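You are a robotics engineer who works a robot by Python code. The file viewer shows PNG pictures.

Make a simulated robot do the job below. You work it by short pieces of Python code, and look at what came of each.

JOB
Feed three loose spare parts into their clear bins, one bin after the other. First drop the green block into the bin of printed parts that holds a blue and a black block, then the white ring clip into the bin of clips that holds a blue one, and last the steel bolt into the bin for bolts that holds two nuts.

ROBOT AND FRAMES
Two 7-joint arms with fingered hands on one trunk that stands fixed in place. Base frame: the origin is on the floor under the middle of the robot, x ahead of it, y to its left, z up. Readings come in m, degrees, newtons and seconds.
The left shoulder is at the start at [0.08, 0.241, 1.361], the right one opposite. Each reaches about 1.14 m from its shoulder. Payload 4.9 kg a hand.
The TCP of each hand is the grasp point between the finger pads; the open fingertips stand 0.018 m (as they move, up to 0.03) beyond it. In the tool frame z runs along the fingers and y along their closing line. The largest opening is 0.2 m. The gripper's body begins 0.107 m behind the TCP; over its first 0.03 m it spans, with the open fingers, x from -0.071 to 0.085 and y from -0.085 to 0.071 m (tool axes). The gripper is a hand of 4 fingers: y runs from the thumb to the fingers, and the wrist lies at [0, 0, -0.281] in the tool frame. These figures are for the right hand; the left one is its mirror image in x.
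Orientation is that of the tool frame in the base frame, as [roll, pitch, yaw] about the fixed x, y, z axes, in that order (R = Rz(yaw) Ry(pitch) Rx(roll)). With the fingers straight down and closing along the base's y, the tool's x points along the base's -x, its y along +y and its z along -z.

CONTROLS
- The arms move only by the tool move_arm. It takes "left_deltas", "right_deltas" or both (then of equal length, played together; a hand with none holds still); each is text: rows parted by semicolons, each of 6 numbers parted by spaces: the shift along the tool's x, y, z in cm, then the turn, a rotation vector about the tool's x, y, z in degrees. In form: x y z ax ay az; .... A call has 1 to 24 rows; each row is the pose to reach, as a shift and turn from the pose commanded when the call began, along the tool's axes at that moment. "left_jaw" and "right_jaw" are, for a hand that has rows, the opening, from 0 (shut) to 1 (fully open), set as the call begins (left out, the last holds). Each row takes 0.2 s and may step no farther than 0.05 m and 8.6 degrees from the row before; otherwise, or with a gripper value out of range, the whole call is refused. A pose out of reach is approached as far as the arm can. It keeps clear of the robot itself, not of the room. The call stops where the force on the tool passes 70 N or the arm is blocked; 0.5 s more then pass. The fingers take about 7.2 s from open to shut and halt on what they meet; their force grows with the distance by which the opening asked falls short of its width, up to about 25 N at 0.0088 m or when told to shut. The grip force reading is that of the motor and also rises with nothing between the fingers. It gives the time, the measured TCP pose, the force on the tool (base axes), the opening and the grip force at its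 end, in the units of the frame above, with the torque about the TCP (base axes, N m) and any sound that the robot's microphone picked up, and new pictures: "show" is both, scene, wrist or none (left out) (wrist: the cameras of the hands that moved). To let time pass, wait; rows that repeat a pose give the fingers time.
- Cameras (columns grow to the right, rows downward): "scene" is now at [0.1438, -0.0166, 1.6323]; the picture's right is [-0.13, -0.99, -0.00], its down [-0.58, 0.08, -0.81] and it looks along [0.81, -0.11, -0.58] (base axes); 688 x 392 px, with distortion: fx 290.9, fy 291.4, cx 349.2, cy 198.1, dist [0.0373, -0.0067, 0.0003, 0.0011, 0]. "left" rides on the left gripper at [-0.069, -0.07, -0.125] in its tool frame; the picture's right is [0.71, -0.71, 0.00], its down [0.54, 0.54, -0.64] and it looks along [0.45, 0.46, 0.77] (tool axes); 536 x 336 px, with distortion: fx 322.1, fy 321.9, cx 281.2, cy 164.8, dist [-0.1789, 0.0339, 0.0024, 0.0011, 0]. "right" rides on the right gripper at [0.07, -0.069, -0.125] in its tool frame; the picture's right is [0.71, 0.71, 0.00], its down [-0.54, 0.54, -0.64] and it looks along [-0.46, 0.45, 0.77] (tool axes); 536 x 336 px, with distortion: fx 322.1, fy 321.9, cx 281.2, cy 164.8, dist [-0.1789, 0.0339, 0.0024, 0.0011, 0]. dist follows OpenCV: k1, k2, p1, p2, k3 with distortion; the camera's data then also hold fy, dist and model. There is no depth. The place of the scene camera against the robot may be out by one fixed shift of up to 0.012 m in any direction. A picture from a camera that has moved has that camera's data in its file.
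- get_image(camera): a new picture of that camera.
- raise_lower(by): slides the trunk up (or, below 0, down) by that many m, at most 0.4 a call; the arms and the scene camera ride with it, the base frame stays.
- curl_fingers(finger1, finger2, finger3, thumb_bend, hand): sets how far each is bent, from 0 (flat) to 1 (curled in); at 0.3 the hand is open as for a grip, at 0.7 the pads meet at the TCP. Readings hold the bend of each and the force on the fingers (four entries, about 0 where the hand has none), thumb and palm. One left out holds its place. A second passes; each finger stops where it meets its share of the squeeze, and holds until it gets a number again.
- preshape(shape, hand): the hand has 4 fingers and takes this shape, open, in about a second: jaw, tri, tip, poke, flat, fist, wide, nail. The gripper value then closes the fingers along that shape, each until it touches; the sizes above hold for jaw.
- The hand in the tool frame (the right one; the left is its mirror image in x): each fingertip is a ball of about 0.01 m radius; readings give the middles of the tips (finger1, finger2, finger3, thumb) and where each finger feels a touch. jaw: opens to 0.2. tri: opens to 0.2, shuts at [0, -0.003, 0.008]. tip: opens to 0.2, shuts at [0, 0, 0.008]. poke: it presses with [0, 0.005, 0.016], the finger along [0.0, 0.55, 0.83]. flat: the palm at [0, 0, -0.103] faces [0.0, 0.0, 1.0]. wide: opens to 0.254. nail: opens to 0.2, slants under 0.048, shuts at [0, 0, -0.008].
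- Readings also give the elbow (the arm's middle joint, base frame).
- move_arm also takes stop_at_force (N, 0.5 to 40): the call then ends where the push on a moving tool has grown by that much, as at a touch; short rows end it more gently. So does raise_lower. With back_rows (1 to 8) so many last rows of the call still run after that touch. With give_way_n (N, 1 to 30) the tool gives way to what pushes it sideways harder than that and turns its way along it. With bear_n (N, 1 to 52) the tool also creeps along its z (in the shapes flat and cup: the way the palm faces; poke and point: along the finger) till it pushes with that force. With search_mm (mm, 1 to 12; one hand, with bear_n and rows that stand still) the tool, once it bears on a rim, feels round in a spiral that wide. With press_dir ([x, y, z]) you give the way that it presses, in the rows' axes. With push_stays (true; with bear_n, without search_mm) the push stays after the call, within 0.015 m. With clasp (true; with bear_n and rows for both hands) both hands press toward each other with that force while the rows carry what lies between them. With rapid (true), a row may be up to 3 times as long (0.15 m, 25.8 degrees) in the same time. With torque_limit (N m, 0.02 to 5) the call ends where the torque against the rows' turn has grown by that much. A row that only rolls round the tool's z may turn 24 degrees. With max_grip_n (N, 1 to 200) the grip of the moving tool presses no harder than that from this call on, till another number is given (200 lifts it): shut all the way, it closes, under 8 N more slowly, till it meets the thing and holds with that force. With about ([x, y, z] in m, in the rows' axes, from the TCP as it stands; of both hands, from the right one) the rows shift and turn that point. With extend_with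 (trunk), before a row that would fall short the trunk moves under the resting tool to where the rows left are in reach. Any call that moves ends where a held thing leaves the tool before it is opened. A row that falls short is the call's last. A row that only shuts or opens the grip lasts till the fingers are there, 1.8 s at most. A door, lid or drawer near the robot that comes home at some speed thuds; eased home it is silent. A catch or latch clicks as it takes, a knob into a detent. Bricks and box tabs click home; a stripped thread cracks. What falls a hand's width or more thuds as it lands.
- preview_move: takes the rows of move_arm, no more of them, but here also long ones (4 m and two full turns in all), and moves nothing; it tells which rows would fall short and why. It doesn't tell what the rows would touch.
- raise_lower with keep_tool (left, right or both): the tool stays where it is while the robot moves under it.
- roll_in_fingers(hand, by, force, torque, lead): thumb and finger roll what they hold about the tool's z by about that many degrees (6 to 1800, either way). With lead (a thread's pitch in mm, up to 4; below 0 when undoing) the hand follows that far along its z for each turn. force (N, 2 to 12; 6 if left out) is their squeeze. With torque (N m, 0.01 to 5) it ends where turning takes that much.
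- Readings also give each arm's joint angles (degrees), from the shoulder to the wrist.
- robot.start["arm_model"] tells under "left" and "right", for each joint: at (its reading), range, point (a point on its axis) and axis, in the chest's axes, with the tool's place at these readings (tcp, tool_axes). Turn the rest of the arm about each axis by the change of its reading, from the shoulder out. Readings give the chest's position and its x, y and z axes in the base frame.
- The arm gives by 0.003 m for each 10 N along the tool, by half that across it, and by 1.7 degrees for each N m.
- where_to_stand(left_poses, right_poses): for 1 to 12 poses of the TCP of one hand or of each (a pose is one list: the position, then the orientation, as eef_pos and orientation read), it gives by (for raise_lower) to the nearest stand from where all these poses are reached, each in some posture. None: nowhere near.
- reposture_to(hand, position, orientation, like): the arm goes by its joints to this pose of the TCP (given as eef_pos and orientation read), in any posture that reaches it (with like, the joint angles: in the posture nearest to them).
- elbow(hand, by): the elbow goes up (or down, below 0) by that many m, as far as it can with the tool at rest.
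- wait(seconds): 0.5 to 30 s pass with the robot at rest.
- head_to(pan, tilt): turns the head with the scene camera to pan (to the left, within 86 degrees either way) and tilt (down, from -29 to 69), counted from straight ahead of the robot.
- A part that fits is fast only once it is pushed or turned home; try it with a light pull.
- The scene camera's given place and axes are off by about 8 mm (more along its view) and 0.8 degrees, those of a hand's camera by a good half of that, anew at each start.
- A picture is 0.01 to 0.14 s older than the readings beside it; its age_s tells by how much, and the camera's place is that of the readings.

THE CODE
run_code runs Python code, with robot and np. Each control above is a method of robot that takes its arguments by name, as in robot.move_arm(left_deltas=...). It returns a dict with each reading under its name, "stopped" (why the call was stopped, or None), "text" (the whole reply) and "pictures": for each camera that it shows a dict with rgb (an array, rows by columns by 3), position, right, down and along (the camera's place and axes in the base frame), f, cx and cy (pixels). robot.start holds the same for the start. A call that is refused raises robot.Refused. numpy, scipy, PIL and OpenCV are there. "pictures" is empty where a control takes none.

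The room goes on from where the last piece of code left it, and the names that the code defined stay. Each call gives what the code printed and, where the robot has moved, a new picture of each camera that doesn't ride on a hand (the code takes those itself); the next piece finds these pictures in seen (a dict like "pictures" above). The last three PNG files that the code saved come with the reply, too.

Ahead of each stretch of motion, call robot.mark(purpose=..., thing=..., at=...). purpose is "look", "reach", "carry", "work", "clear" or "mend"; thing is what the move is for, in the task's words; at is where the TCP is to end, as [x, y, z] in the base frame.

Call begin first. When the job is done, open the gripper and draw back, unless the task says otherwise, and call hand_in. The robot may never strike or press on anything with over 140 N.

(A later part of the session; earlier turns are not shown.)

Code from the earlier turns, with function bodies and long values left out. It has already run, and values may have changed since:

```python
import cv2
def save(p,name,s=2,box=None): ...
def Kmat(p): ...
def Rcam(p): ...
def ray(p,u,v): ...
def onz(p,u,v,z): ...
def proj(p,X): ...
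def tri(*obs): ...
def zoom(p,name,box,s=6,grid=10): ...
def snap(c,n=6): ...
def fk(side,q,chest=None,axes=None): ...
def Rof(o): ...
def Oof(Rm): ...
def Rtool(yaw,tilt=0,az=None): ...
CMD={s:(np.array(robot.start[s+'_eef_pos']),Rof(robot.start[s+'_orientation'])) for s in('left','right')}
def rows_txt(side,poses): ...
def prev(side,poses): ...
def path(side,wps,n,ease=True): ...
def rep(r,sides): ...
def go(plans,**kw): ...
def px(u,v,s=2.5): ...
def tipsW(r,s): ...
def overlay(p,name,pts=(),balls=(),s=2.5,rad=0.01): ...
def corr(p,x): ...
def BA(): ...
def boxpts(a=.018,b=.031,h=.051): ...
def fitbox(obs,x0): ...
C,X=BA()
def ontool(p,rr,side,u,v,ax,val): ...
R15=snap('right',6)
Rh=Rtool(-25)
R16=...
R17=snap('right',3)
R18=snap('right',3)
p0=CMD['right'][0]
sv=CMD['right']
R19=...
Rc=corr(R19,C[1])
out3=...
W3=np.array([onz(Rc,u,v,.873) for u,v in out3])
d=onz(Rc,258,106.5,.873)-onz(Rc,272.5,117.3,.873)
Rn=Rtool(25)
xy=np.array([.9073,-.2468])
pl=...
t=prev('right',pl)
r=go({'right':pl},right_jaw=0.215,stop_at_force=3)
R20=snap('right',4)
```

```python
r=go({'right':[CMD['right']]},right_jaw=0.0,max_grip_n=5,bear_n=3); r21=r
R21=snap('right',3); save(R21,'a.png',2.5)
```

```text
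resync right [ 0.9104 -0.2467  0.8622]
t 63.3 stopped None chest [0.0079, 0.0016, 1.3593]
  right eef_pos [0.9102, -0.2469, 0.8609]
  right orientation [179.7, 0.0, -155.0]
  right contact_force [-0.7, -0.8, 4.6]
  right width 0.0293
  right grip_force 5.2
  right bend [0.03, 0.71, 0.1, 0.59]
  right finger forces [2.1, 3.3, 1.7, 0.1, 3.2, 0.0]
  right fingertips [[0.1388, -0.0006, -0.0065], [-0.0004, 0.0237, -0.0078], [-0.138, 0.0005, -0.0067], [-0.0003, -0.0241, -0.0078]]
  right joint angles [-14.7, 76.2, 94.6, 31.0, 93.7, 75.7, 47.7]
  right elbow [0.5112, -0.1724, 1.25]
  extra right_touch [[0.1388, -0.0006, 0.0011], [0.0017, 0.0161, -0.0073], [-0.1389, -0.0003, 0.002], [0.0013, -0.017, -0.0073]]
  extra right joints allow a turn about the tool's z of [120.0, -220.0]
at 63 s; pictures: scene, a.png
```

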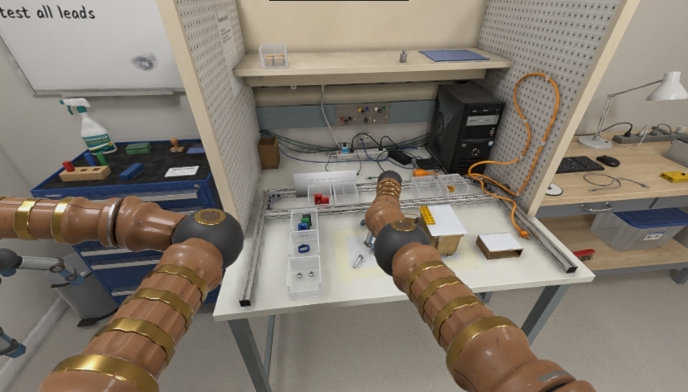

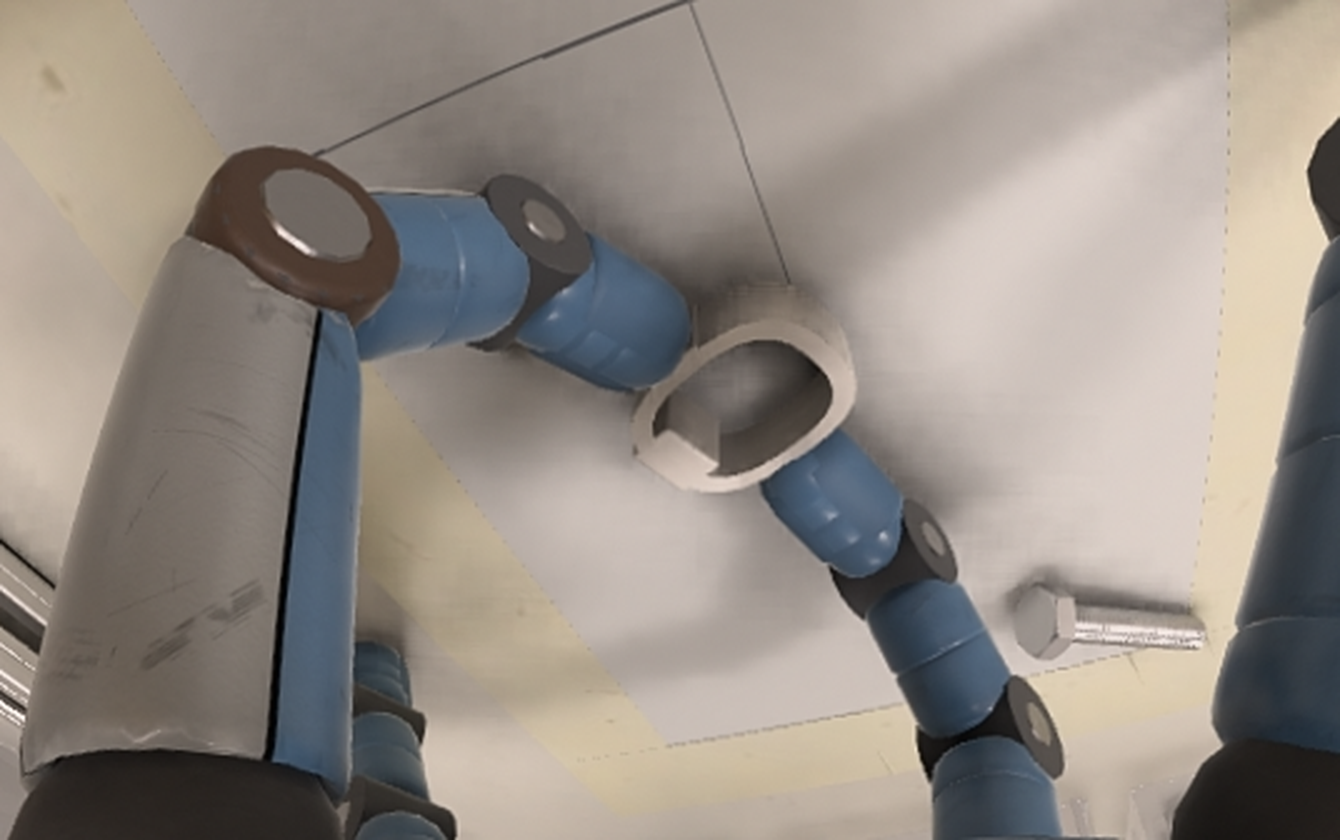

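```python
p0,Rn=CMD['right']
robot.mark(purpose='carry',thing='white ring clip',at=[.878,.045,.935])
pl=[(p0+[0,0,z],Rn) for z in (.004,.011,.019,.027,.035)]
r=go({'right':pl}); r22=r
R22=snap('right',3); save(R22,'a.png',2.5)
```

```text
t 65.5 stopped None chest [0.0082, 0.0018, 1.3593]
  right eef_pos [0.9078, -0.246, 0.897]
  right orientation [179.7, 0.2, -155.0]
  right contact_force [-0.5, 0.1, -0.3]
  right width 0.0293
  right grip_force 2.9
  right bend [0.16, 0.7, 0.16, 0.59]
  right finger forces [0.0, 2.6, 0.0, 0.1, 2.5, 0.0]
  right fingertips [[0.1304, 0.0007, -0.0015], [-0.0004, 0.0237, -0.0078], [-0.1308, 0.0003, -0.0019], [-0.0003, -0.0241, -0.0078]]
  right joint angles [-18.2, 78.7, 94.8, 38.3, 93.9, 78.0, 44.0]
  right elbow [0.5079, -0.143, 1.2698]
  extra right_touch [None, [0.0025, 0.0154, -0.0088], None, [0.0024, -0.0164, -0.0086]]
  extra right joints allow a turn about the tool's z of [120.0, -210.0]
at 65 s; pictures: scene, a.png
```

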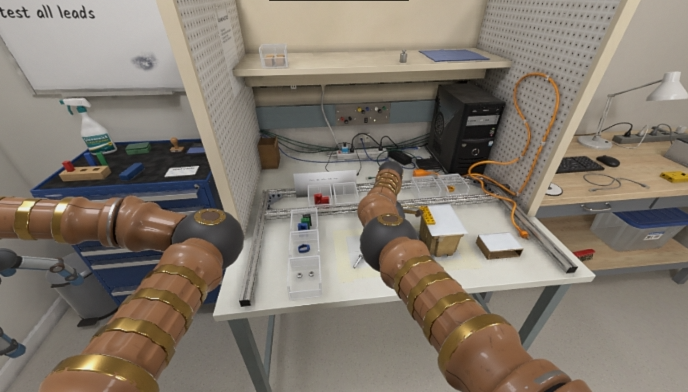

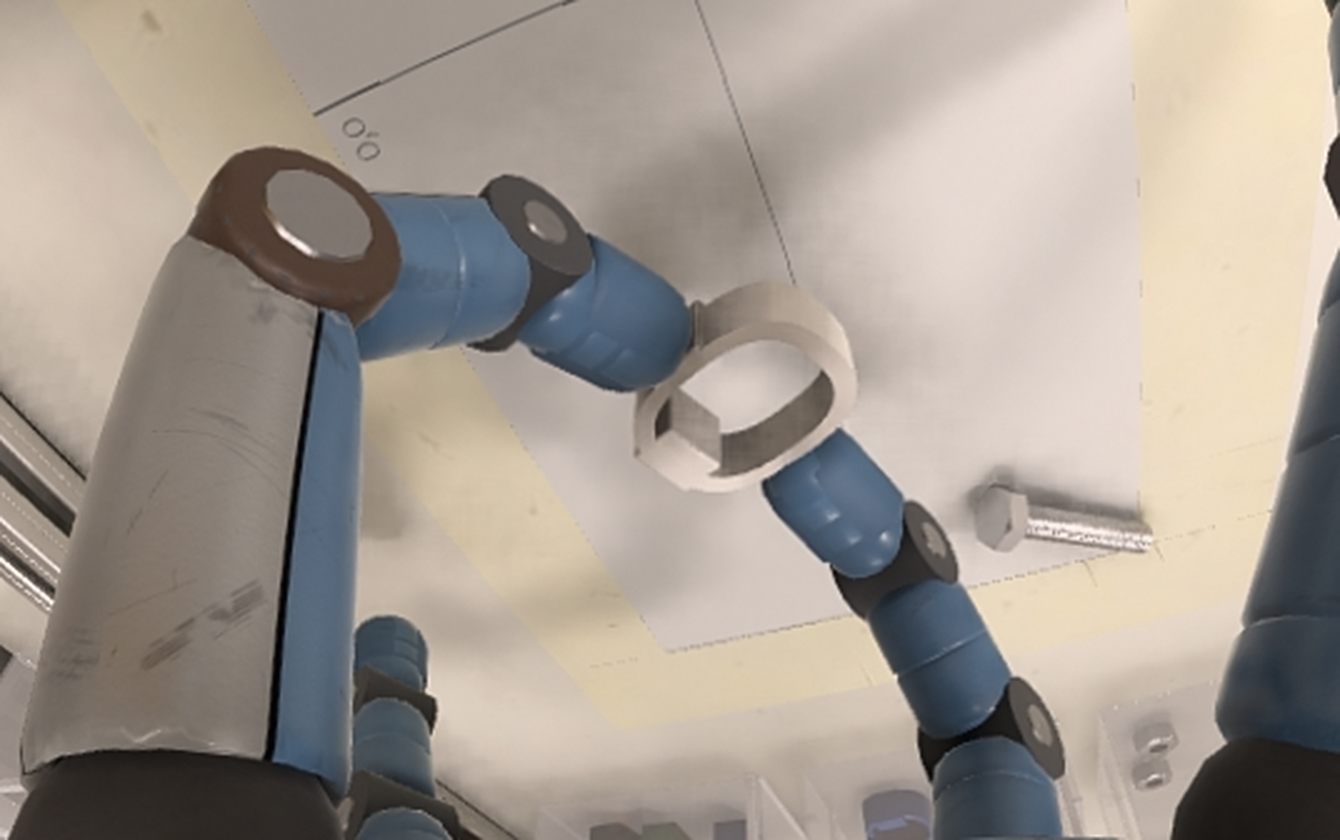

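```python
Rb=snap('right',3); dif=np.abs(Rb['rgb'].astype(float)-R22['rgb']); print('finger',dif[235:290,135:185].mean(),'ring',dif[110:200,250:345].mean())
Rq=Rtool(-45,4,15); tq=np.array([.877,.045,.937]); p0=CMD['right'][0]
pl=path('right',[(p0+[-.003,.02,.05],Rtool(18)),([.893,-.13,.985],Rtool(-8,2,15)),([.880,.0,.985],Rtool(-38,4,15)),(tq+[0,0,.03],Rq)],24)
t=prev('right',pl[1:]+[(tq,Rq)]); print(t)
if t.startswith('every') and dif[110:200,250:345].mean()<4 and dif[235:290,135:185].mean()<4:
    robot.mark(purpose='carry',thing='white ring clip',at=tq.tolist())
    r=go({'right':pl}); r23=r
    R23=snap('right',3); overlay(corr(R23,C[1]),'a.png',pts=[X[k] for k in('clipBR','clipBL','boltBR','boltBL')]+[[.846,-.003,.895],[.846,.095,.895],[.877,.045,.863]]); print(tipsW(r,'right'))
else: save(Rb,'a.png',2.5)
```

```text
finger 4.6829090909090905 ring 5.367173489278753
every row is in reach
right fingertips at the last pose, as now bent (base frame): [[0.781, 0.138, 0.934], [0.89, 0.062, 0.946], [0.965, -0.046, 0.944], [0.856, 0.028, 0.943]]
at 65 s; pictures: scene, a.png
```

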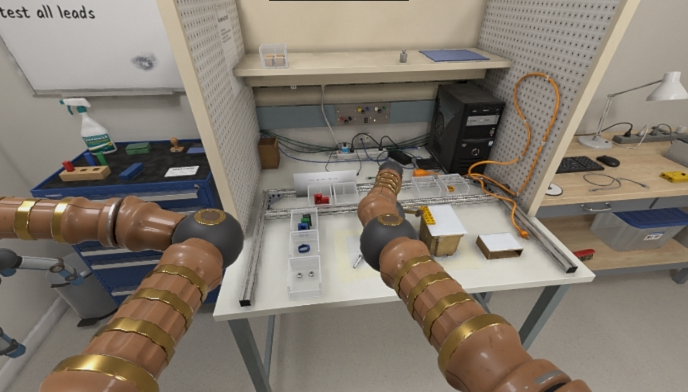

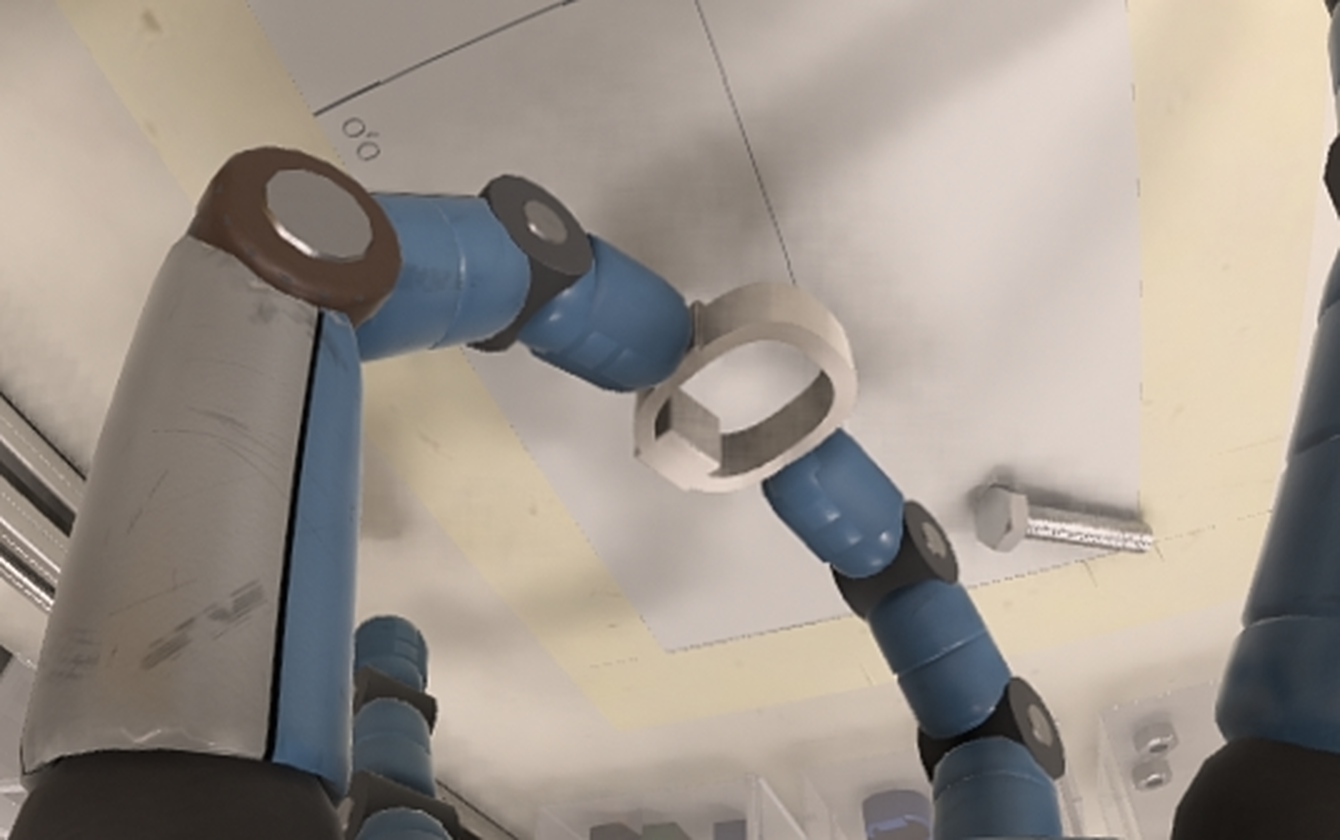

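```python
robot.mark(purpose='carry',thing='white ring clip',at=tq.tolist())
r=go({'right':pl}); r23=r
R23=snap('right',3); overlay(corr(R23,C[1]),'a.png',pts=[X[k] for k in('clipBR','clipBL','boltBR','boltBL')]+[[.846,-.003,.895],[.846,.095,.895],[.877,.045,.863]]); print(tipsW(r,'right'))
```

```text
t 71.5 stopped None chest [0.0078, 0.0033, 1.3604]
  right eef_pos [0.8741, 0.0448, 0.968]
  right orientation [176.7, 2.1, 135.1]
  right contact_force [0.1, -0.6, 0.2]
  right width 0.029
  right grip_force 2.7
  right bend [0.16, 0.7, 0.15, 0.59]
  right finger forces [0.0, 2.6, 0.0, 0.0, 2.7, 0.0]
  right fingertips [[0.1304, 0.0007, -0.0015], [-0.0004, 0.0237, -0.0078], [-0.1312, -0.0007, -0.0027], [-0.0003, -0.0241, -0.0078]]
  right joint angles [-42.0, 84.0, 95.2, 45.8, 92.0, 78.0, 130.6]
  right elbow [0.4375, 0.0251, 1.3121]
  extra right_touch [None, [0.0021, 0.0155, -0.0081], None, [0.0022, -0.0161, -0.0076]]
  extra right joints allow a turn about the tool's z of [40.0, -300.0]
[[ 0.7822  0.1373  0.9648]
 [ 0.8905  0.0612  0.9772]
 [ 0.9663 -0.0483  0.9755]
 [ 0.8568  0.0274  0.9744]]
at 72 s; pictures: scene, a.png
```

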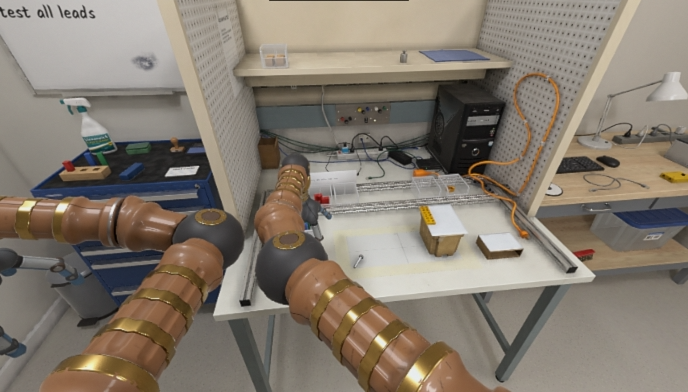

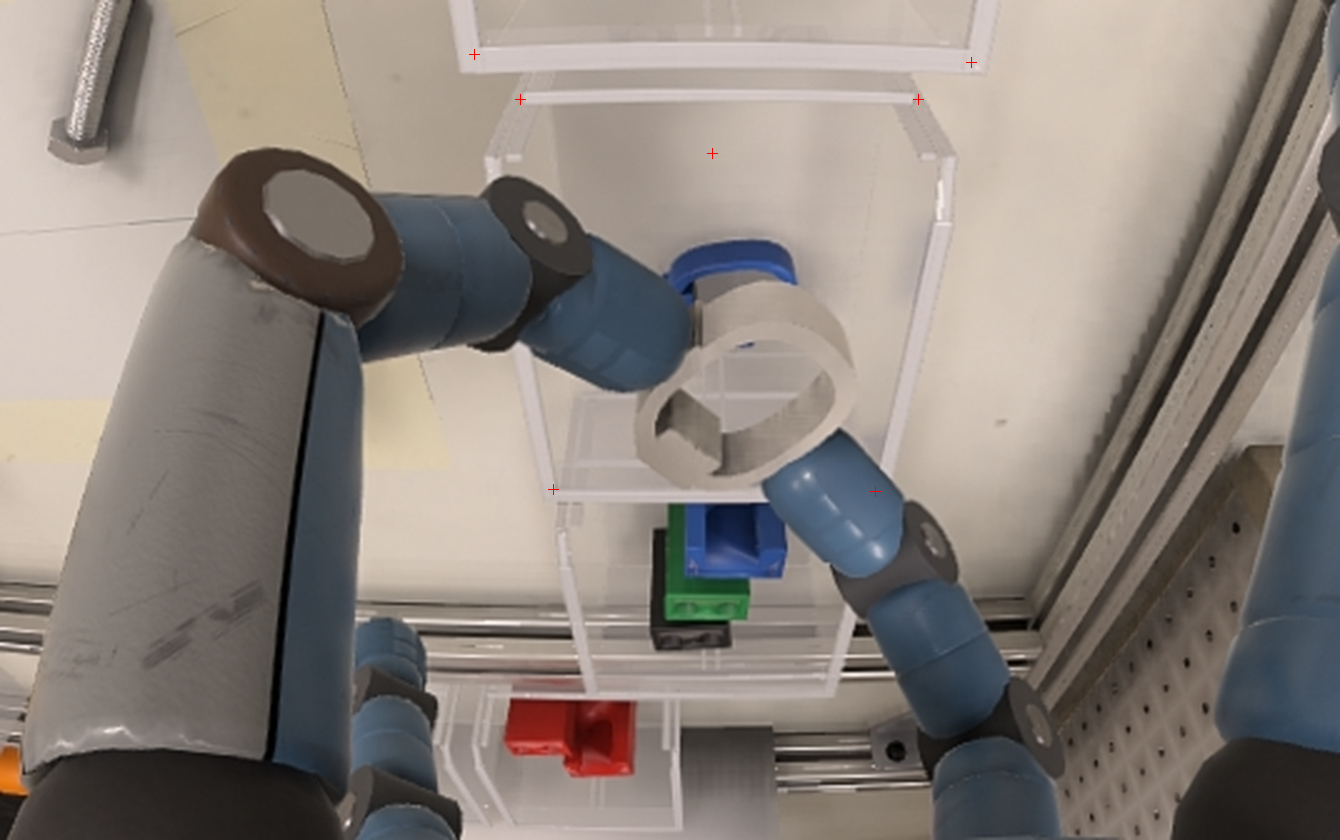

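```python
tq=np.array([.882,.045,.935])
pl=path('right',[(tq,Rq)],6)
t=prev('right',pl); print(t)
if t.startswith('every'):
    r=go({'right':pl},stop_at_force=3)
    if not r['stopped']:
        robot.mark(purpose='clear',thing='white ring clip',at=tq.tolist())
        r=go({'right':[CMD['right']]},right_jaw=0.2)
    r24=r
    R24=snap('right',1); R24=snap('right',3); save(R24,'a.png',2.5)
```

```text
every row is in reach
right fingertips at the last pose, as now bent (base frame): [[0.786, 0.138, 0.932], [0.895, 0.062, 0.944], [0.971, -0.047, 0.942], [0.861, 0.028, 0.941]]
t 73.3 stopped None chest [0.008, 0.0032, 1.3604]
  right eef_pos [0.8792, 0.0452, 0.9339]
  right orientation [176.7, 2.1, 135.1]
  right contact_force [-0.1, 0.4, -0.5]
  right width 0.029
  right grip_force 2.3
  right bend [0.16, 0.7, 0.15, 0.59]
  right finger forces [0.0, 2.7, 0.1, 0.0, 2.8, 0.0]
  right fingertips [[0.1304, 0.0007, -0.0015], [-0.0004, 0.0237, -0.0078], [-0.1312, -0.0007, -0.0027], [-0.0003, -0.0241, -0.0078]]
  right joint angles [-39.7, 81.7, 95.7, 41.1, 92.4, 76.0, 132.8]
  right elbow [0.4482, 0.0105, 1.2931]
  extra right_touch [None, [0.0021, 0.0158, -0.008], None, [0.0023, -0.0157, -0.0077]]
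  extra right joints allow a turn about the tool's z of [30.0, -300.0]
t 74.8 stopped None chest [0.0079, 0.0032, 1.3604]
  right eef_pos [0.8791, 0.0455, 0.9342]
  right orientation [176.7, 2.1, 135.1]
  right contact_force [0.1, -0.2, -0.7]
  right width 0.0393
  right grip_force 0.0
  right bend [0.0, 0.67, 0.0, 0.57]
  right finger forces [0.0, 0.0, 0.0, 0.0, 0.0, 0.0]
  right fingertips [[0.1461, -0.0003, -0.0134], [0.0003, 0.0301, -0.0067], [-0.145, 0.0, -0.0118], [0.0002, -0.0297, -0.0082]]
  right joint angles [-39.8, 81.7, 95.7, 41.1, 92.4, 75.9, 132.7]
  right elbow [0.4482, 0.0105, 1.2931]
  extra left_mean force [-0.13, -0.23, -0.06]
  extra right_mean force [-0.05, 0.07, 0.11]
  extra right joints allow a turn about the tool's z of [30.0, -300.0]
at 75 s; pictures: scene, a.png
```

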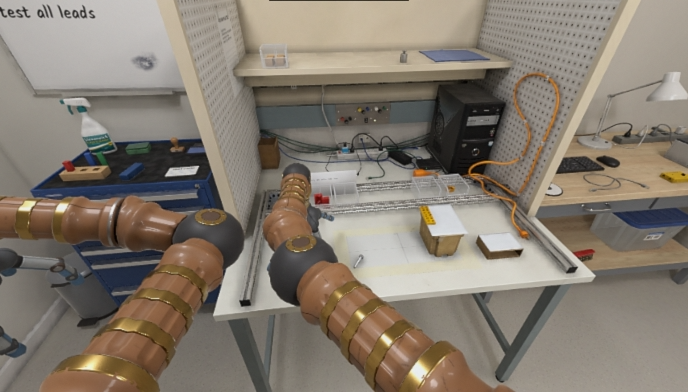

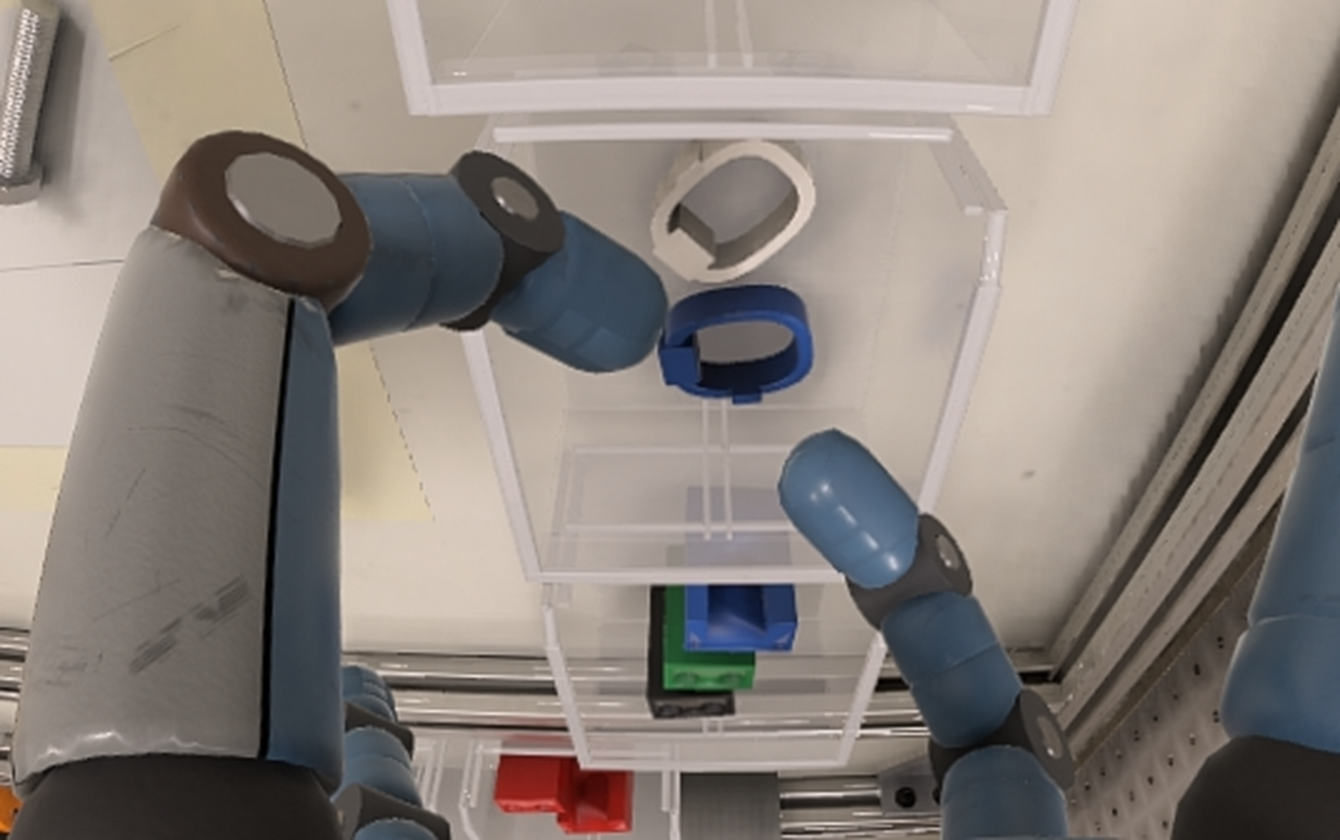

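```python
c=lambda p:corr(p,C[1])
print('tip',tri((c(R15),*px(1014,71)),(c(R16),*px(1284,134)),(c(R17),*px(1273,218)),(c(R18),*px(978,474)),(c(R19),*px(1108,481))))
print('neck',tri((c(R15),*px(916,197)),(c(R16),*px(1099,236)),(c(R17),*px(1071,327)),(c(R18),*px(811,556)),(c(R19),*px(977,460))))
Rb_=Rtool(-35); bxy=np.array([.843,-.1405]); p0=CMD['right'][0]
pl=path('right',[(p0+[0,-.006,.028],Rq),([.868,-.04,.978],Rtool(-41,2,15)),([.847,-.128,.96],Rtool(-36)),(np.r_[bxy,.90],Rb_)],20)
t=prev('right',pl); print(t)
if t.startswith('every'):
    robot.mark(purpose='reach',thing='steel bolt',at=[.8425,-.1405,.862])
    r=go({'right':pl},right_jaw=0.11); r25=r
    R25=snap('right',3); overlay(c(R25),'a.png',pts=[[.8556,-.1497,.867],[.8154,-.1213,.865],[.8425,-.1405,.8665]],balls=tipsW(r,'right')[[1,3]]); print(tipsW(r,'right'))
```

```text
tip (array([ 0.8138, -0.1239,  0.8703]), [0.0004, 0.0014, 0.0004, 0.0005, 0.0015])
neck (array([ 0.8533, -0.1515,  0.8723]), [0.0003, 0.0006, 0.0001, 0.0006, 0.0005])
every row is in reach
right fingertips at the last pose, as now bent (base frame): [[0.72, -0.057, 0.912], [0.857, -0.116, 0.907], [0.959, -0.223, 0.912], [0.823, -0.165, 0.908]]
t 79.3 stopped None chest [0.0082, 0.0015, 1.3614]
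  right eef_pos [0.8398, -0.1399, 0.8999]
  right orientation [-179.9, 0.1, 145.2]
  right contact_force [-0.5, 0.4, 0.5]
  right width 0.0218
  right grip_force 0.0
  right bend [0.0, 0.72, 0.0, 0.61]
  right finger forces [0.0, 0.1, 0.1, 0.0, 0.0, 0.1]
  right fingertips [[0.1461, -0.0003, -0.0134], [0.0002, 0.0203, -0.0086], [-0.1463, 0.0001, -0.014], [-0.0003, -0.0199, -0.0086]]
  right joint angles [-37.8, 79.8, 98.3, 62.3, 95.5, 77.5, 99.0]
  right elbow [0.4537, -0.0032, 1.2776]
  extra right joints allow a turn about the tool's z of [70.0, -270.0]
[[ 0.7197 -0.0567  0.913 ]
 [ 0.8512 -0.1231  0.9085]
 [ 0.96   -0.2233  0.9142]
 [ 0.8287 -0.1564  0.9085]]
at 79 s; pictures: scene, a.png
```

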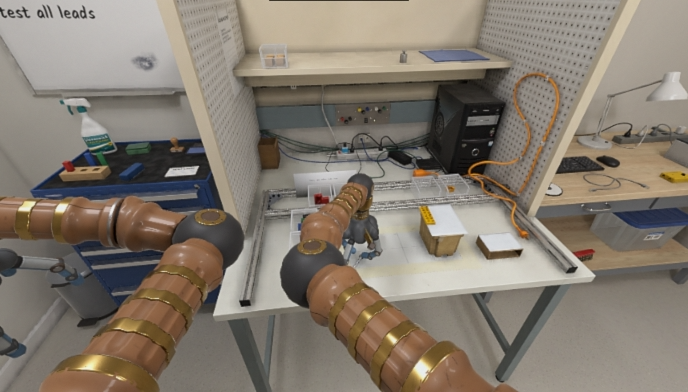

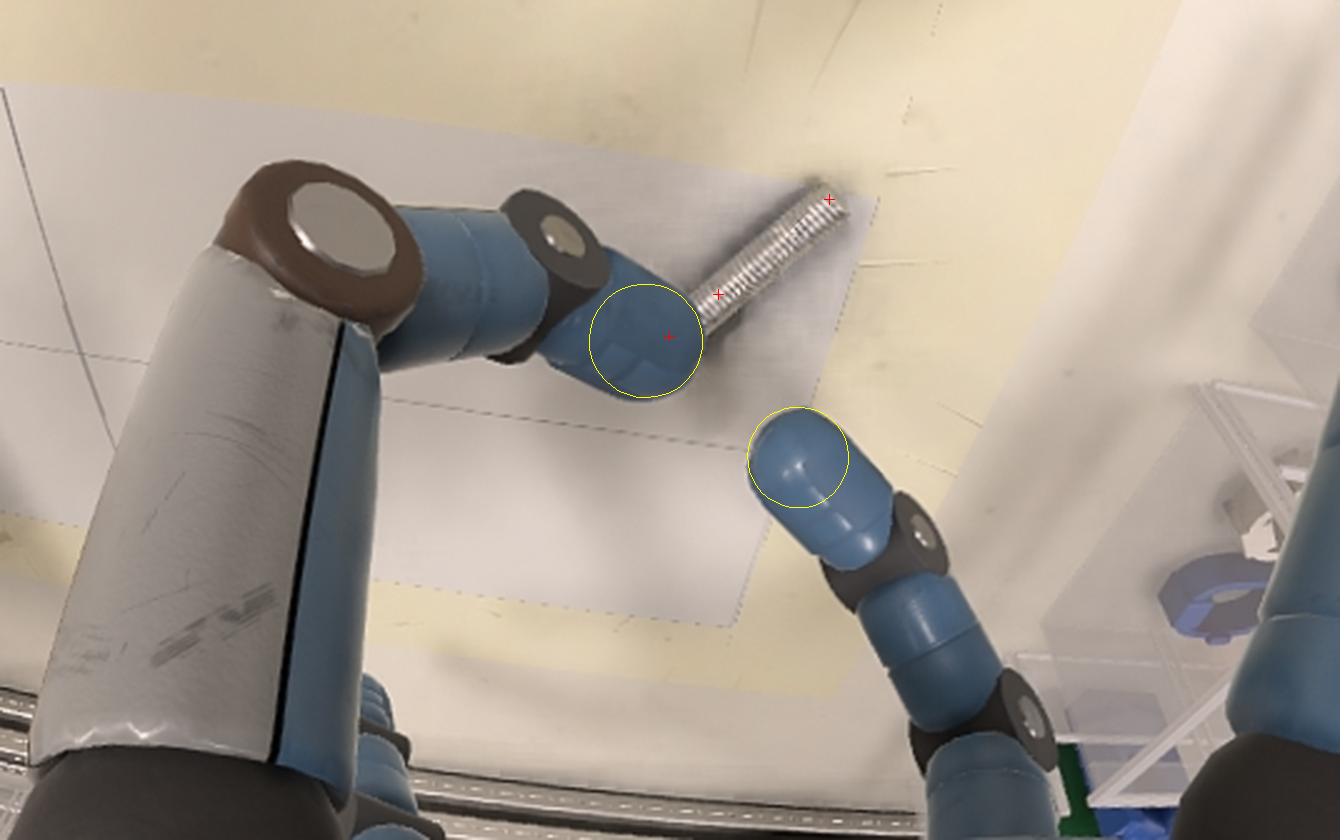

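```python
xy=np.array([.8446,-.1415])
pl=path('right',[(np.r_[xy,.885],Rb_),(np.r_[xy,.869],Rb_)],5,ease=False)+[(np.r_[xy,z],Rb_) for z in (.866,.864,.8625,.861,.8598,.8586,.8575)]
r=go({'right':pl},stop_at_force=3); r26=r
R26=snap('right',3); overlay(c(R26),'a.png',pts=[[.8556,-.1497,.867],[.8154,-.1213,.865],[.8425,-.1405,.8665]],balls=tipsW(r,'right')[[1,3]]); print(tipsW(r,'right'))
```

```text
resync right [ 0.8446 -0.1415  0.8575]
t 82.5 stopped stopped in row 12 (right hand): the force on the tool changed by as much as was asked; the commanded pose now lies on the row's line, as far along as the tool got chest [0.0079, 0.0016, 1.3614]
  right eef_pos [0.8413, -0.1403, 0.861]
  right orientation [-179.9, 0.1, 145.2]
  right contact_force [0.1, 0.5, 2.1]
  right width 0.0218
  right grip_force 0.1
  right bend [0.0, 0.71, 0.0, 0.61]
  right finger forces [0.0, 0.4, 0.0, 0.0, 1.3, 0.0]
  right fingertips [[0.1461, -0.0003, -0.0134], [0.0002, 0.0206, -0.0079], [-0.1463, 0.0001, -0.014], [-0.0003, -0.0199, -0.0086]]
  right joint angles [-36.3, 77.2, 99.5, 58.6, 96.4, 74.9, 100.6]
  right elbow [0.458, -0.0164, 1.2558]
  extra right_touch [None, [-0.0006, 0.0208, 0.0015], None, [-0.0005, -0.0202, 0.0008]]
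  extra right joints allow a turn about the tool's z of [70.0, -270.0]
  extra stopped in row 12 (right hand) the force on the tool changed by as much as was asked; the commanded pose now lies on the row's line, as far along as the tool got
[[ 0.7212 -0.0571  0.8741]
 [ 0.8529 -0.1233  0.8689]
 [ 0.9615 -0.2237  0.8753]
 [ 0.8302 -0.1568  0.8696]]
at 82 s; pictures: scene, a.png
```

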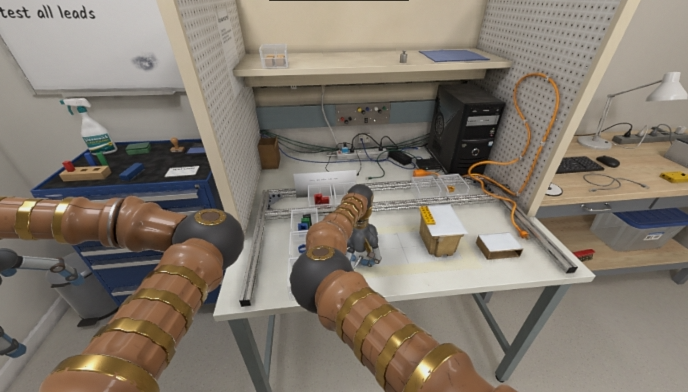

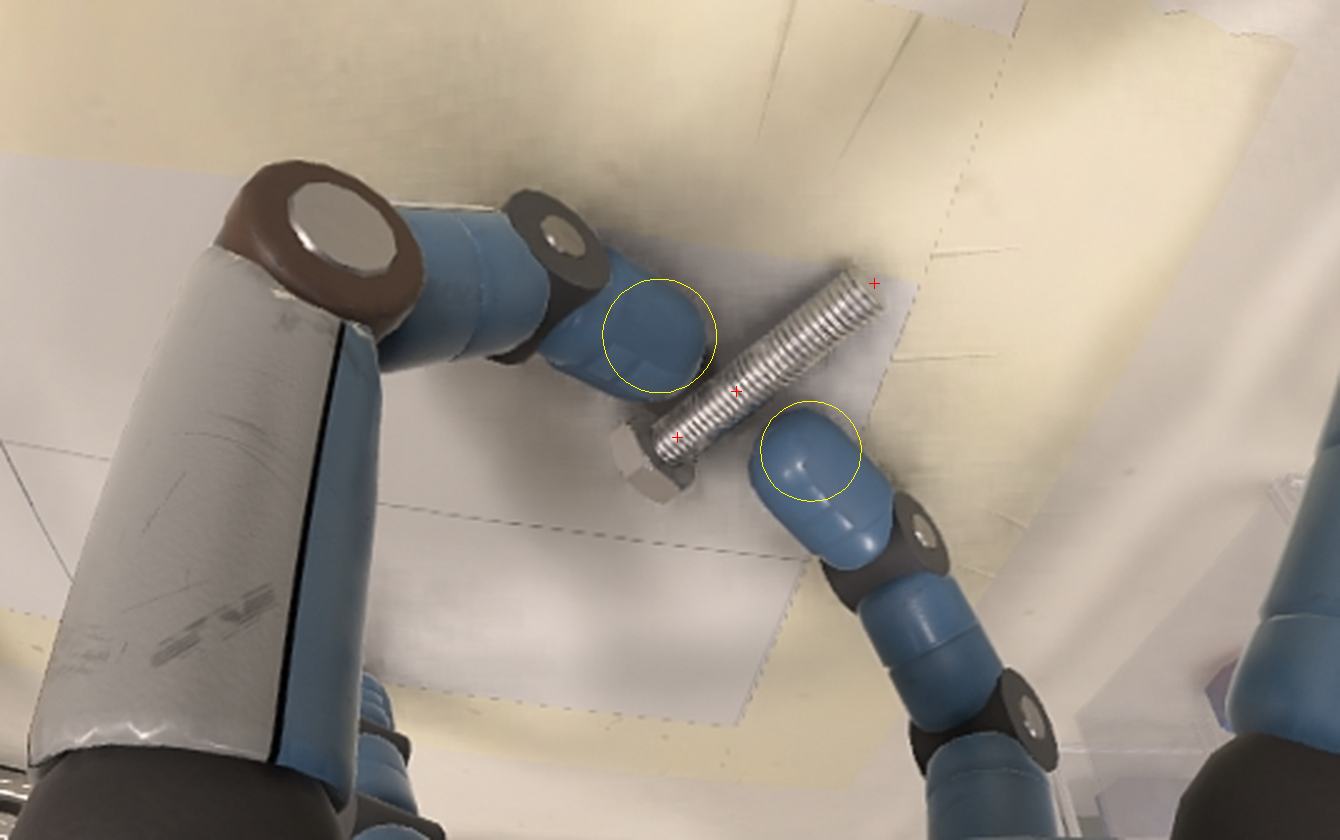

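```python
r=go({'right':[CMD['right']]},right_jaw=0.0,max_grip_n=5,bear_n=3); r27=r
R27=snap('right',2); save(R27,'a.png',2)
ff=r['right_finger forces']
if ff[1]>1.5 and ff[4]>1.5 and 0.004<r['right_width']<0.012:
    p0,Rn=CMD['right']
    robot.mark(purpose='carry',thing='steel bolt',at=[.76,.047,.935])
    r=go({'right':[(p0+[0,0,z],Rn) for z in (.004,.011,.019,.027)]}); r28=r
    R28=snap('right',2); save(R28,'b.png',2)
```

```text
resync right [ 0.8413 -0.1403  0.861 ]
t 83.8 stopped None chest [0.0078, 0.0016, 1.3614]
  right eef_pos [0.843, -0.1416, 0.8604]
  right orientation [-179.9, 0.0, 145.2]
  right contact_force [-0.6, 0.9, 3.8]
  right width 0.0075
  right grip_force 5.4
  right bend [0.06, 0.74, 0.1, 0.63]
  right finger forces [1.7, 4.2, 1.2, 0.2, 4.3, 0.1]
  right fingertips [[0.1396, 0.0, -0.0079], [-0.0003, 0.0126, -0.009], [-0.1376, 0.0003, -0.0069], [-0.0001, -0.0117, -0.0086]]
  right joint angles [-36.1, 77.2, 99.5, 58.2, 96.4, 74.9, 100.7]
  right elbow [0.4535, -0.0162, 1.255]
  extra right_touch [[0.139, 0.0002, 0.001], [0.0, 0.0061, -0.0065], [-0.1376, 0.0004, 0.0009], [0.0005, -0.0055, -0.0063]]
  extra right joints allow a turn about the tool's z of [70.0, -270.0]
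t 85.2 stopped None chest [0.0082, 0.0015, 1.3614]
  right eef_pos [0.8413, -0.1415, 0.8872]
  right orientation [-179.9, 0.1, 145.2]
  right contact_force [0.0, -0.4, -0.4]
  right width 0.0071
  right grip_force 5.2
  right bend [0.22, 0.74, 0.22, 0.64]
  right finger forces [0.0, 3.5, 0.1, 0.0, 3.4, 0.0]
  right fingertips [[0.122, -0.0005, 0.0038], [-0.0007, 0.0128, -0.0074], [-0.1207, 0.0004, 0.0029], [-0.0001, -0.0117, -0.0086]]
  right joint angles [-37.2, 79.0, 99.0, 61.0, 95.7, 76.5, 99.5]
  right elbow [0.4531, -0.0098, 1.2698]
  extra right_touch [None, [-0.0006, 0.0056, -0.0082], None, [-0.0003, -0.004, -0.0072]]
  extra right joints allow a turn about the tool's z of [70.0, -270.0]
at 85 s; pictures: scene, a.png, b.png
```

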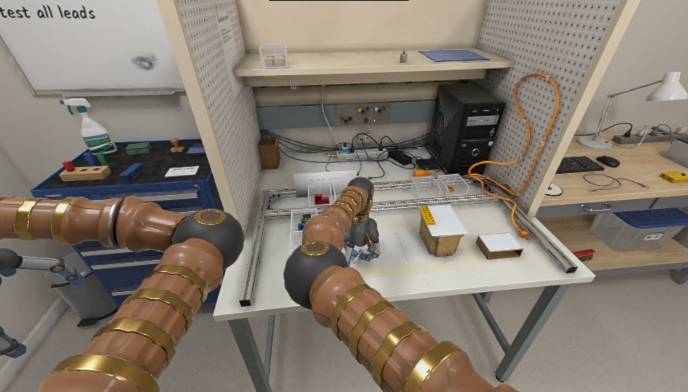

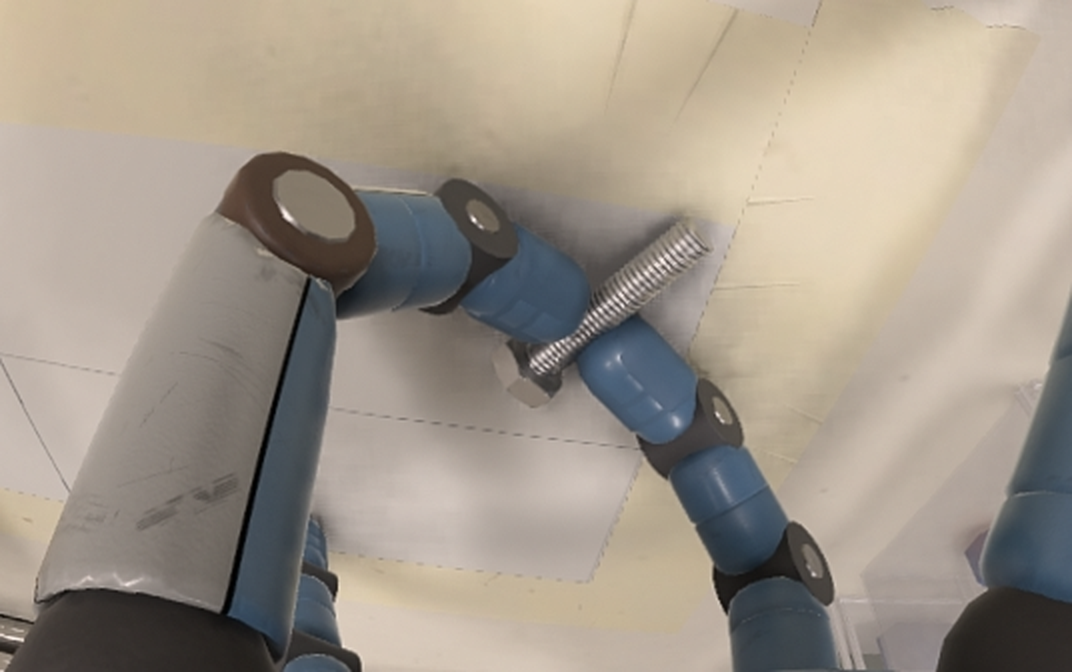

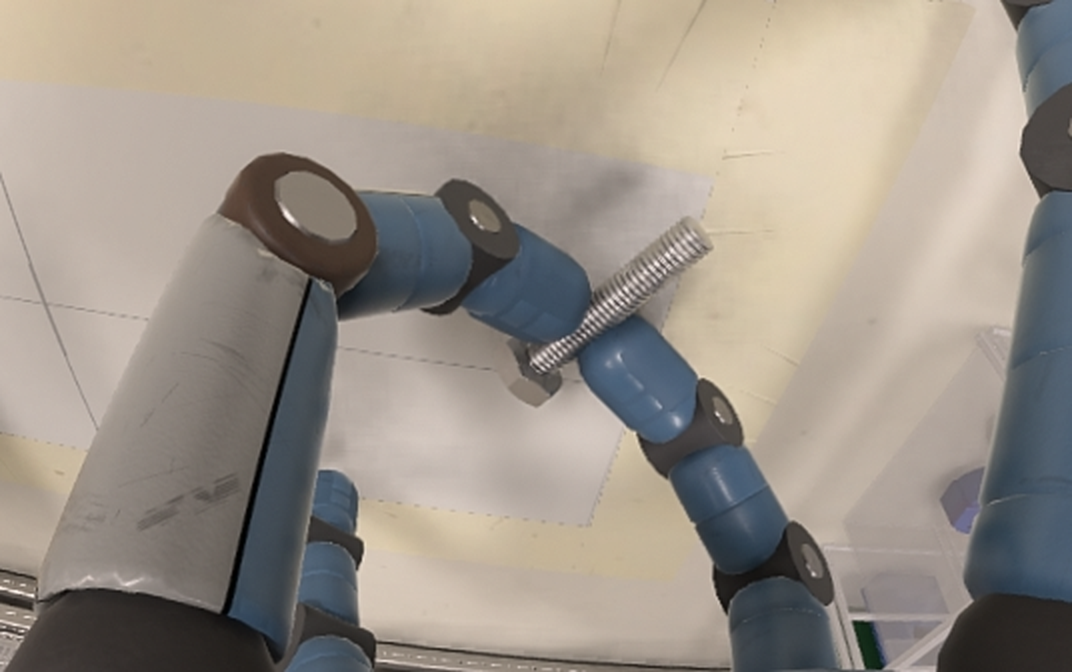

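```python
p0,Rn=CMD['right']
def plan_b(Rz):
    tb=np.array([.753,.043,.912])
    return tb,path('right',[(p0+[0,0,.045],Rn),(p0+[-.012,.03,.082],Rtool(-40)),([.778,-.005,.975],Rtool(-62)),(tb+[0,0,.045],Rz)],22)
Rz=Rtool(-70); tb,pl=plan_b(Rz)
print(prev('right',pl+[(tb,Rz)]))
park2=[.46,.74,1.13]
pll=path('left',[(park2,Rtool(50,12))],16); pll+= [pll[-1]]*(len(pl)-len(pll))
print(robot.preview_move(right_deltas=rows_txt('right',pl+[(tb,Rz)]),left_deltas=rows_txt('left',pll+[pll[-1]]))['text'])
f1=np.array([.122,0,.016])
print(np.array([p+Rm@f1 for p,Rm in pl]).round(3))
```

```text
every row is in reach
right fingertips at the last pose, as now bent (base frame): [[0.71, 0.158, 0.907], [0.764, 0.048, 0.919], [0.793, -0.07, 0.908], [0.741, 0.039, 0.92]]
every row is in reach
left fingertips at the last pose, as now bent (base frame): [[0.522, 0.817, 1.14], [0.383, 0.806, 1.12], [0.398, 0.668, 1.099], [0.536, 0.678, 1.121]]
right fingertips at the last pose, as now bent (base frame): [[0.71, 0.158, 0.907], [0.764, 0.048, 0.919], [0.793, -0.07, 0.908], [0.741, 0.039, 0.92]]
[[ 0.743 -0.072  0.881]
 [ 0.743 -0.072  0.892]
 [ 0.743 -0.072  0.904]
 [ 0.743 -0.072  0.917]
 [ 0.743 -0.066  0.929]
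 [ 0.741 -0.054  0.942]
 [ 0.739 -0.04   0.952]
 [ 0.737 -0.026  0.954]
 [ 0.735 -0.01   0.955]
 [ 0.733  0.006  0.956]
 [ 0.731  0.023  0.957]
 [ 0.729  0.04   0.958]
 [ 0.727  0.056  0.958]
 [ 0.724  0.072  0.959]
 [ 0.722  0.088  0.959]
 [ 0.721  0.102  0.959]
 [ 0.719  0.114  0.958]
 [ 0.717  0.126  0.955]
 [ 0.715  0.136  0.951]
 [ 0.713  0.145  0.947]
 [ 0.712  0.152  0.944]
 [ 0.711  0.158  0.941]]
at 85 s; pictures: scene
```

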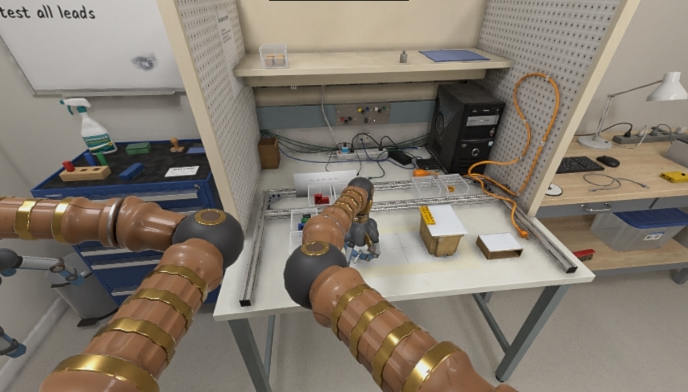

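```python
robot.mark(purpose='carry',thing='steel bolt',at=tb.tolist())
r=go({'right':pl}); r29=r
R29=snap('right',3); overlay(c(R29),'a.png',pts=[X[k] for k in('clipBR','clipBL','boltBR','boltBL')]+[[.717,-.003,.895],[.717,.096,.895],[.753,.043,.863]]); print(tipsW(r,'right'),r['left_elbow'],r['left_contact_force'])
```

```text
t 90.7 stopped None chest [0.0071, 0.0037, 1.3599]
  right eef_pos [0.7526, 0.0432, 0.9569]
  right orientation [179.9, 0.0, 109.8]
  right contact_force [-0.5, -0.1, -0.4]
  right width 0.0061
  right grip_force 4.6
  right bend [0.22, 0.74, 0.22, 0.64]
  right finger forces [0.1, 4.3, 0.1, 0.0, 4.2, 0.0]
  right fingertips [[0.122, -0.0005, 0.0038], [-0.0007, 0.0128, -0.0074], [-0.1209, 0.0007, 0.0037], [0.001, -0.0119, -0.0078]]
  right joint angles [-58.1, 67.8, 74.8, 75.4, 115.8, 97.7, 147.6]
  right elbow [0.3354, 0.0922, 1.2012]
  extra right_touch [None, [0.0007, 0.0054, -0.0068], None, [0.0003, -0.0053, -0.0065]]
  extra right joints allow a turn about the tool's z of [0.0, -330.0]
[[ 0.7108  0.1578  0.9531]
 [ 0.7649  0.0469  0.9643]
 [ 0.7942 -0.0703  0.9532]
 [ 0.7411  0.0401  0.9647]] [0.5188, 0.168, 1.304] [0.1, -0.1, -0.4]
at 91 s; pictures: scene, a.png
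```

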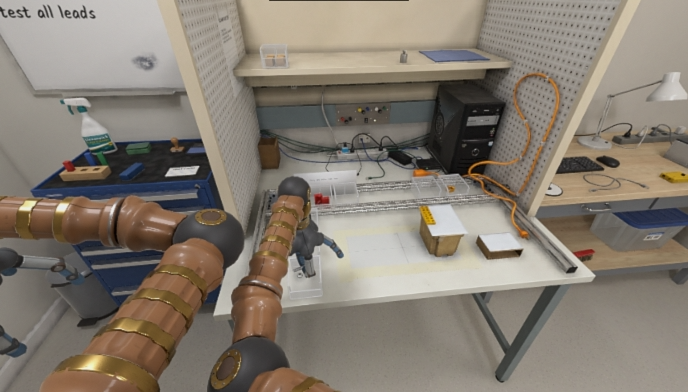

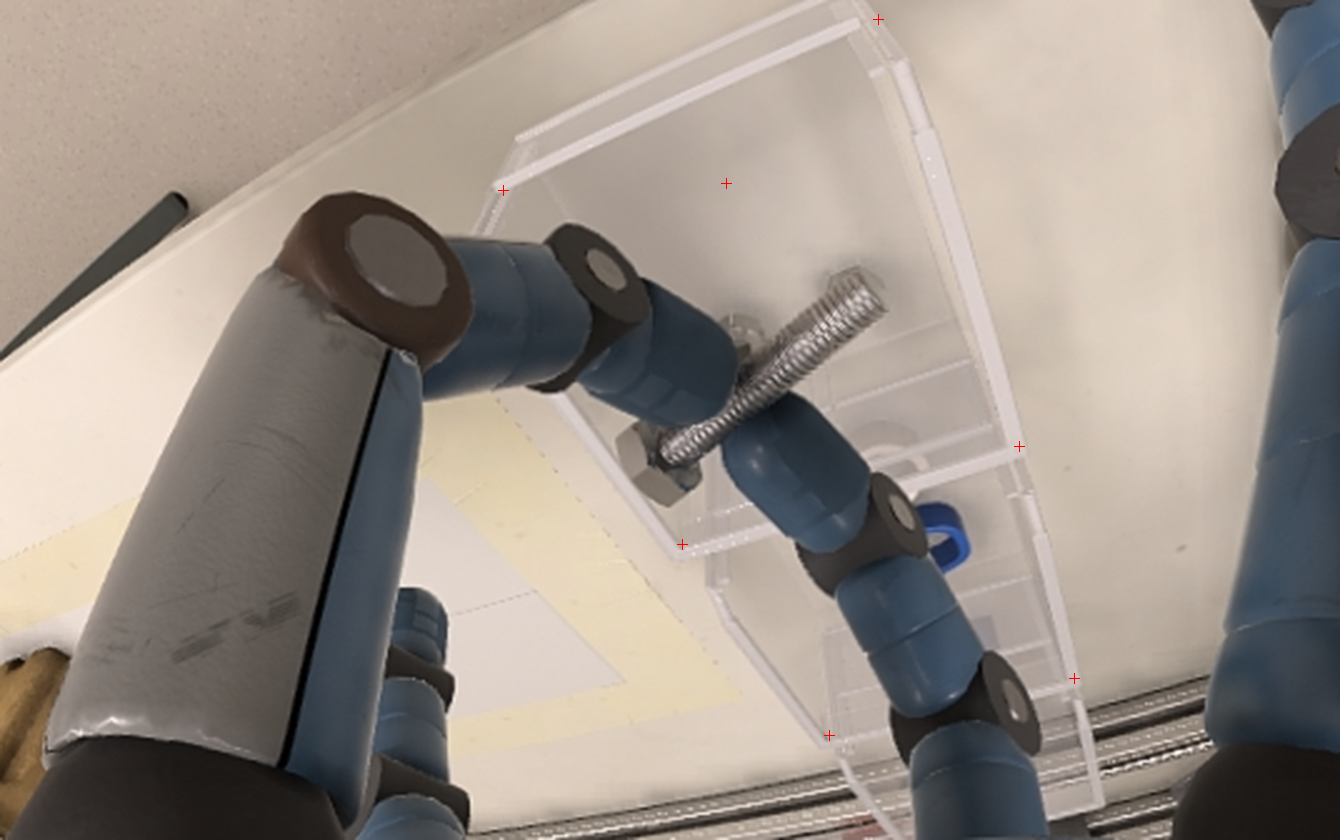

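```python
tb=np.array([.753,.042,.909])
pl=path('right',[(tb,Rz)],8)
t=prev('right',pl); print(t)
if t.startswith('every'):
    r=go({'right':pl},stop_at_force=3)
    if not r['stopped']:
        robot.mark(purpose='clear',thing='steel bolt',at=tb.tolist())
        r=go({'right':[CMD['right']]},right_jaw=0.1)
    r30=r
    R30=snap('right',1); R30=snap('right',3); save(R30,'a.png',2.5)
```

```text
every row is in reach
right fingertips at the last pose, as now bent (base frame): [[0.711, 0.157, 0.904], [0.764, 0.047, 0.916], [0.793, -0.071, 0.904], [0.741, 0.038, 0.916]]
t 93.1 stopped None chest [0.0071, 0.0036, 1.3599]
  right eef_pos [0.7502, 0.0421, 0.9088]
  right orientation [179.9, 0.0, 109.8]
  right contact_force [-0.3, 0.3, 0.1]
  right width 0.0061
  right grip_force 5.0
  right bend [0.22, 0.74, 0.22, 0.64]
  right finger forces [0.1, 4.3, 0.0, 0.0, 4.1, 0.0]
  right fingertips [[0.122, -0.0005, 0.0038], [-0.0007, 0.0128, -0.0074], [-0.1209, 0.0007, 0.0037], [0.001, -0.0119, -0.0078]]
  right joint angles [-57.9, 65.5, 77.3, 73.1, 117.4, 93.7, 148.6]
  right elbow [0.3338, 0.0845, 1.1819]
  extra right_touch [None, [0.0003, 0.0057, -0.0068], None, [-0.0001, -0.0056, -0.0072]]
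  extra right joints allow a turn about the tool's z of [20.0, -340.0]
t 94.6 stopped None chest [0.007, 0.0036, 1.3599]
  right eef_pos [0.7501, 0.0421, 0.9092]
  right orientation [179.9, 0.0, 109.8]
  right contact_force [-0.5, 0.5, -0.7]
  right width 0.0205
  right grip_force 0.0
  right bend [0.0, 0.72, 0.0, 0.61]
  right finger forces [0.0, 0.0, 0.0, 0.0, 0.0, 0.0]
  right fingertips [[0.1459, 0.0003, -0.013], [0.0004, 0.0195, -0.0078], [-0.1398, 0.0003, -0.0083], [0.0003, -0.0194, -0.0084]]
  right joint angles [-57.9, 65.5, 77.3, 73.1, 117.4, 93.8, 148.6]
  right elbow [0.3323, 0.0861, 1.1836]
  extra left_mean force [0.21, 0.02, -0.2]
  extra right_mean force [-0.01, 0.06, -0.28]
  extra right joints allow a turn about the tool's z of [20.0, -340.0]
at 95 s; pictures: scene, a.png
```

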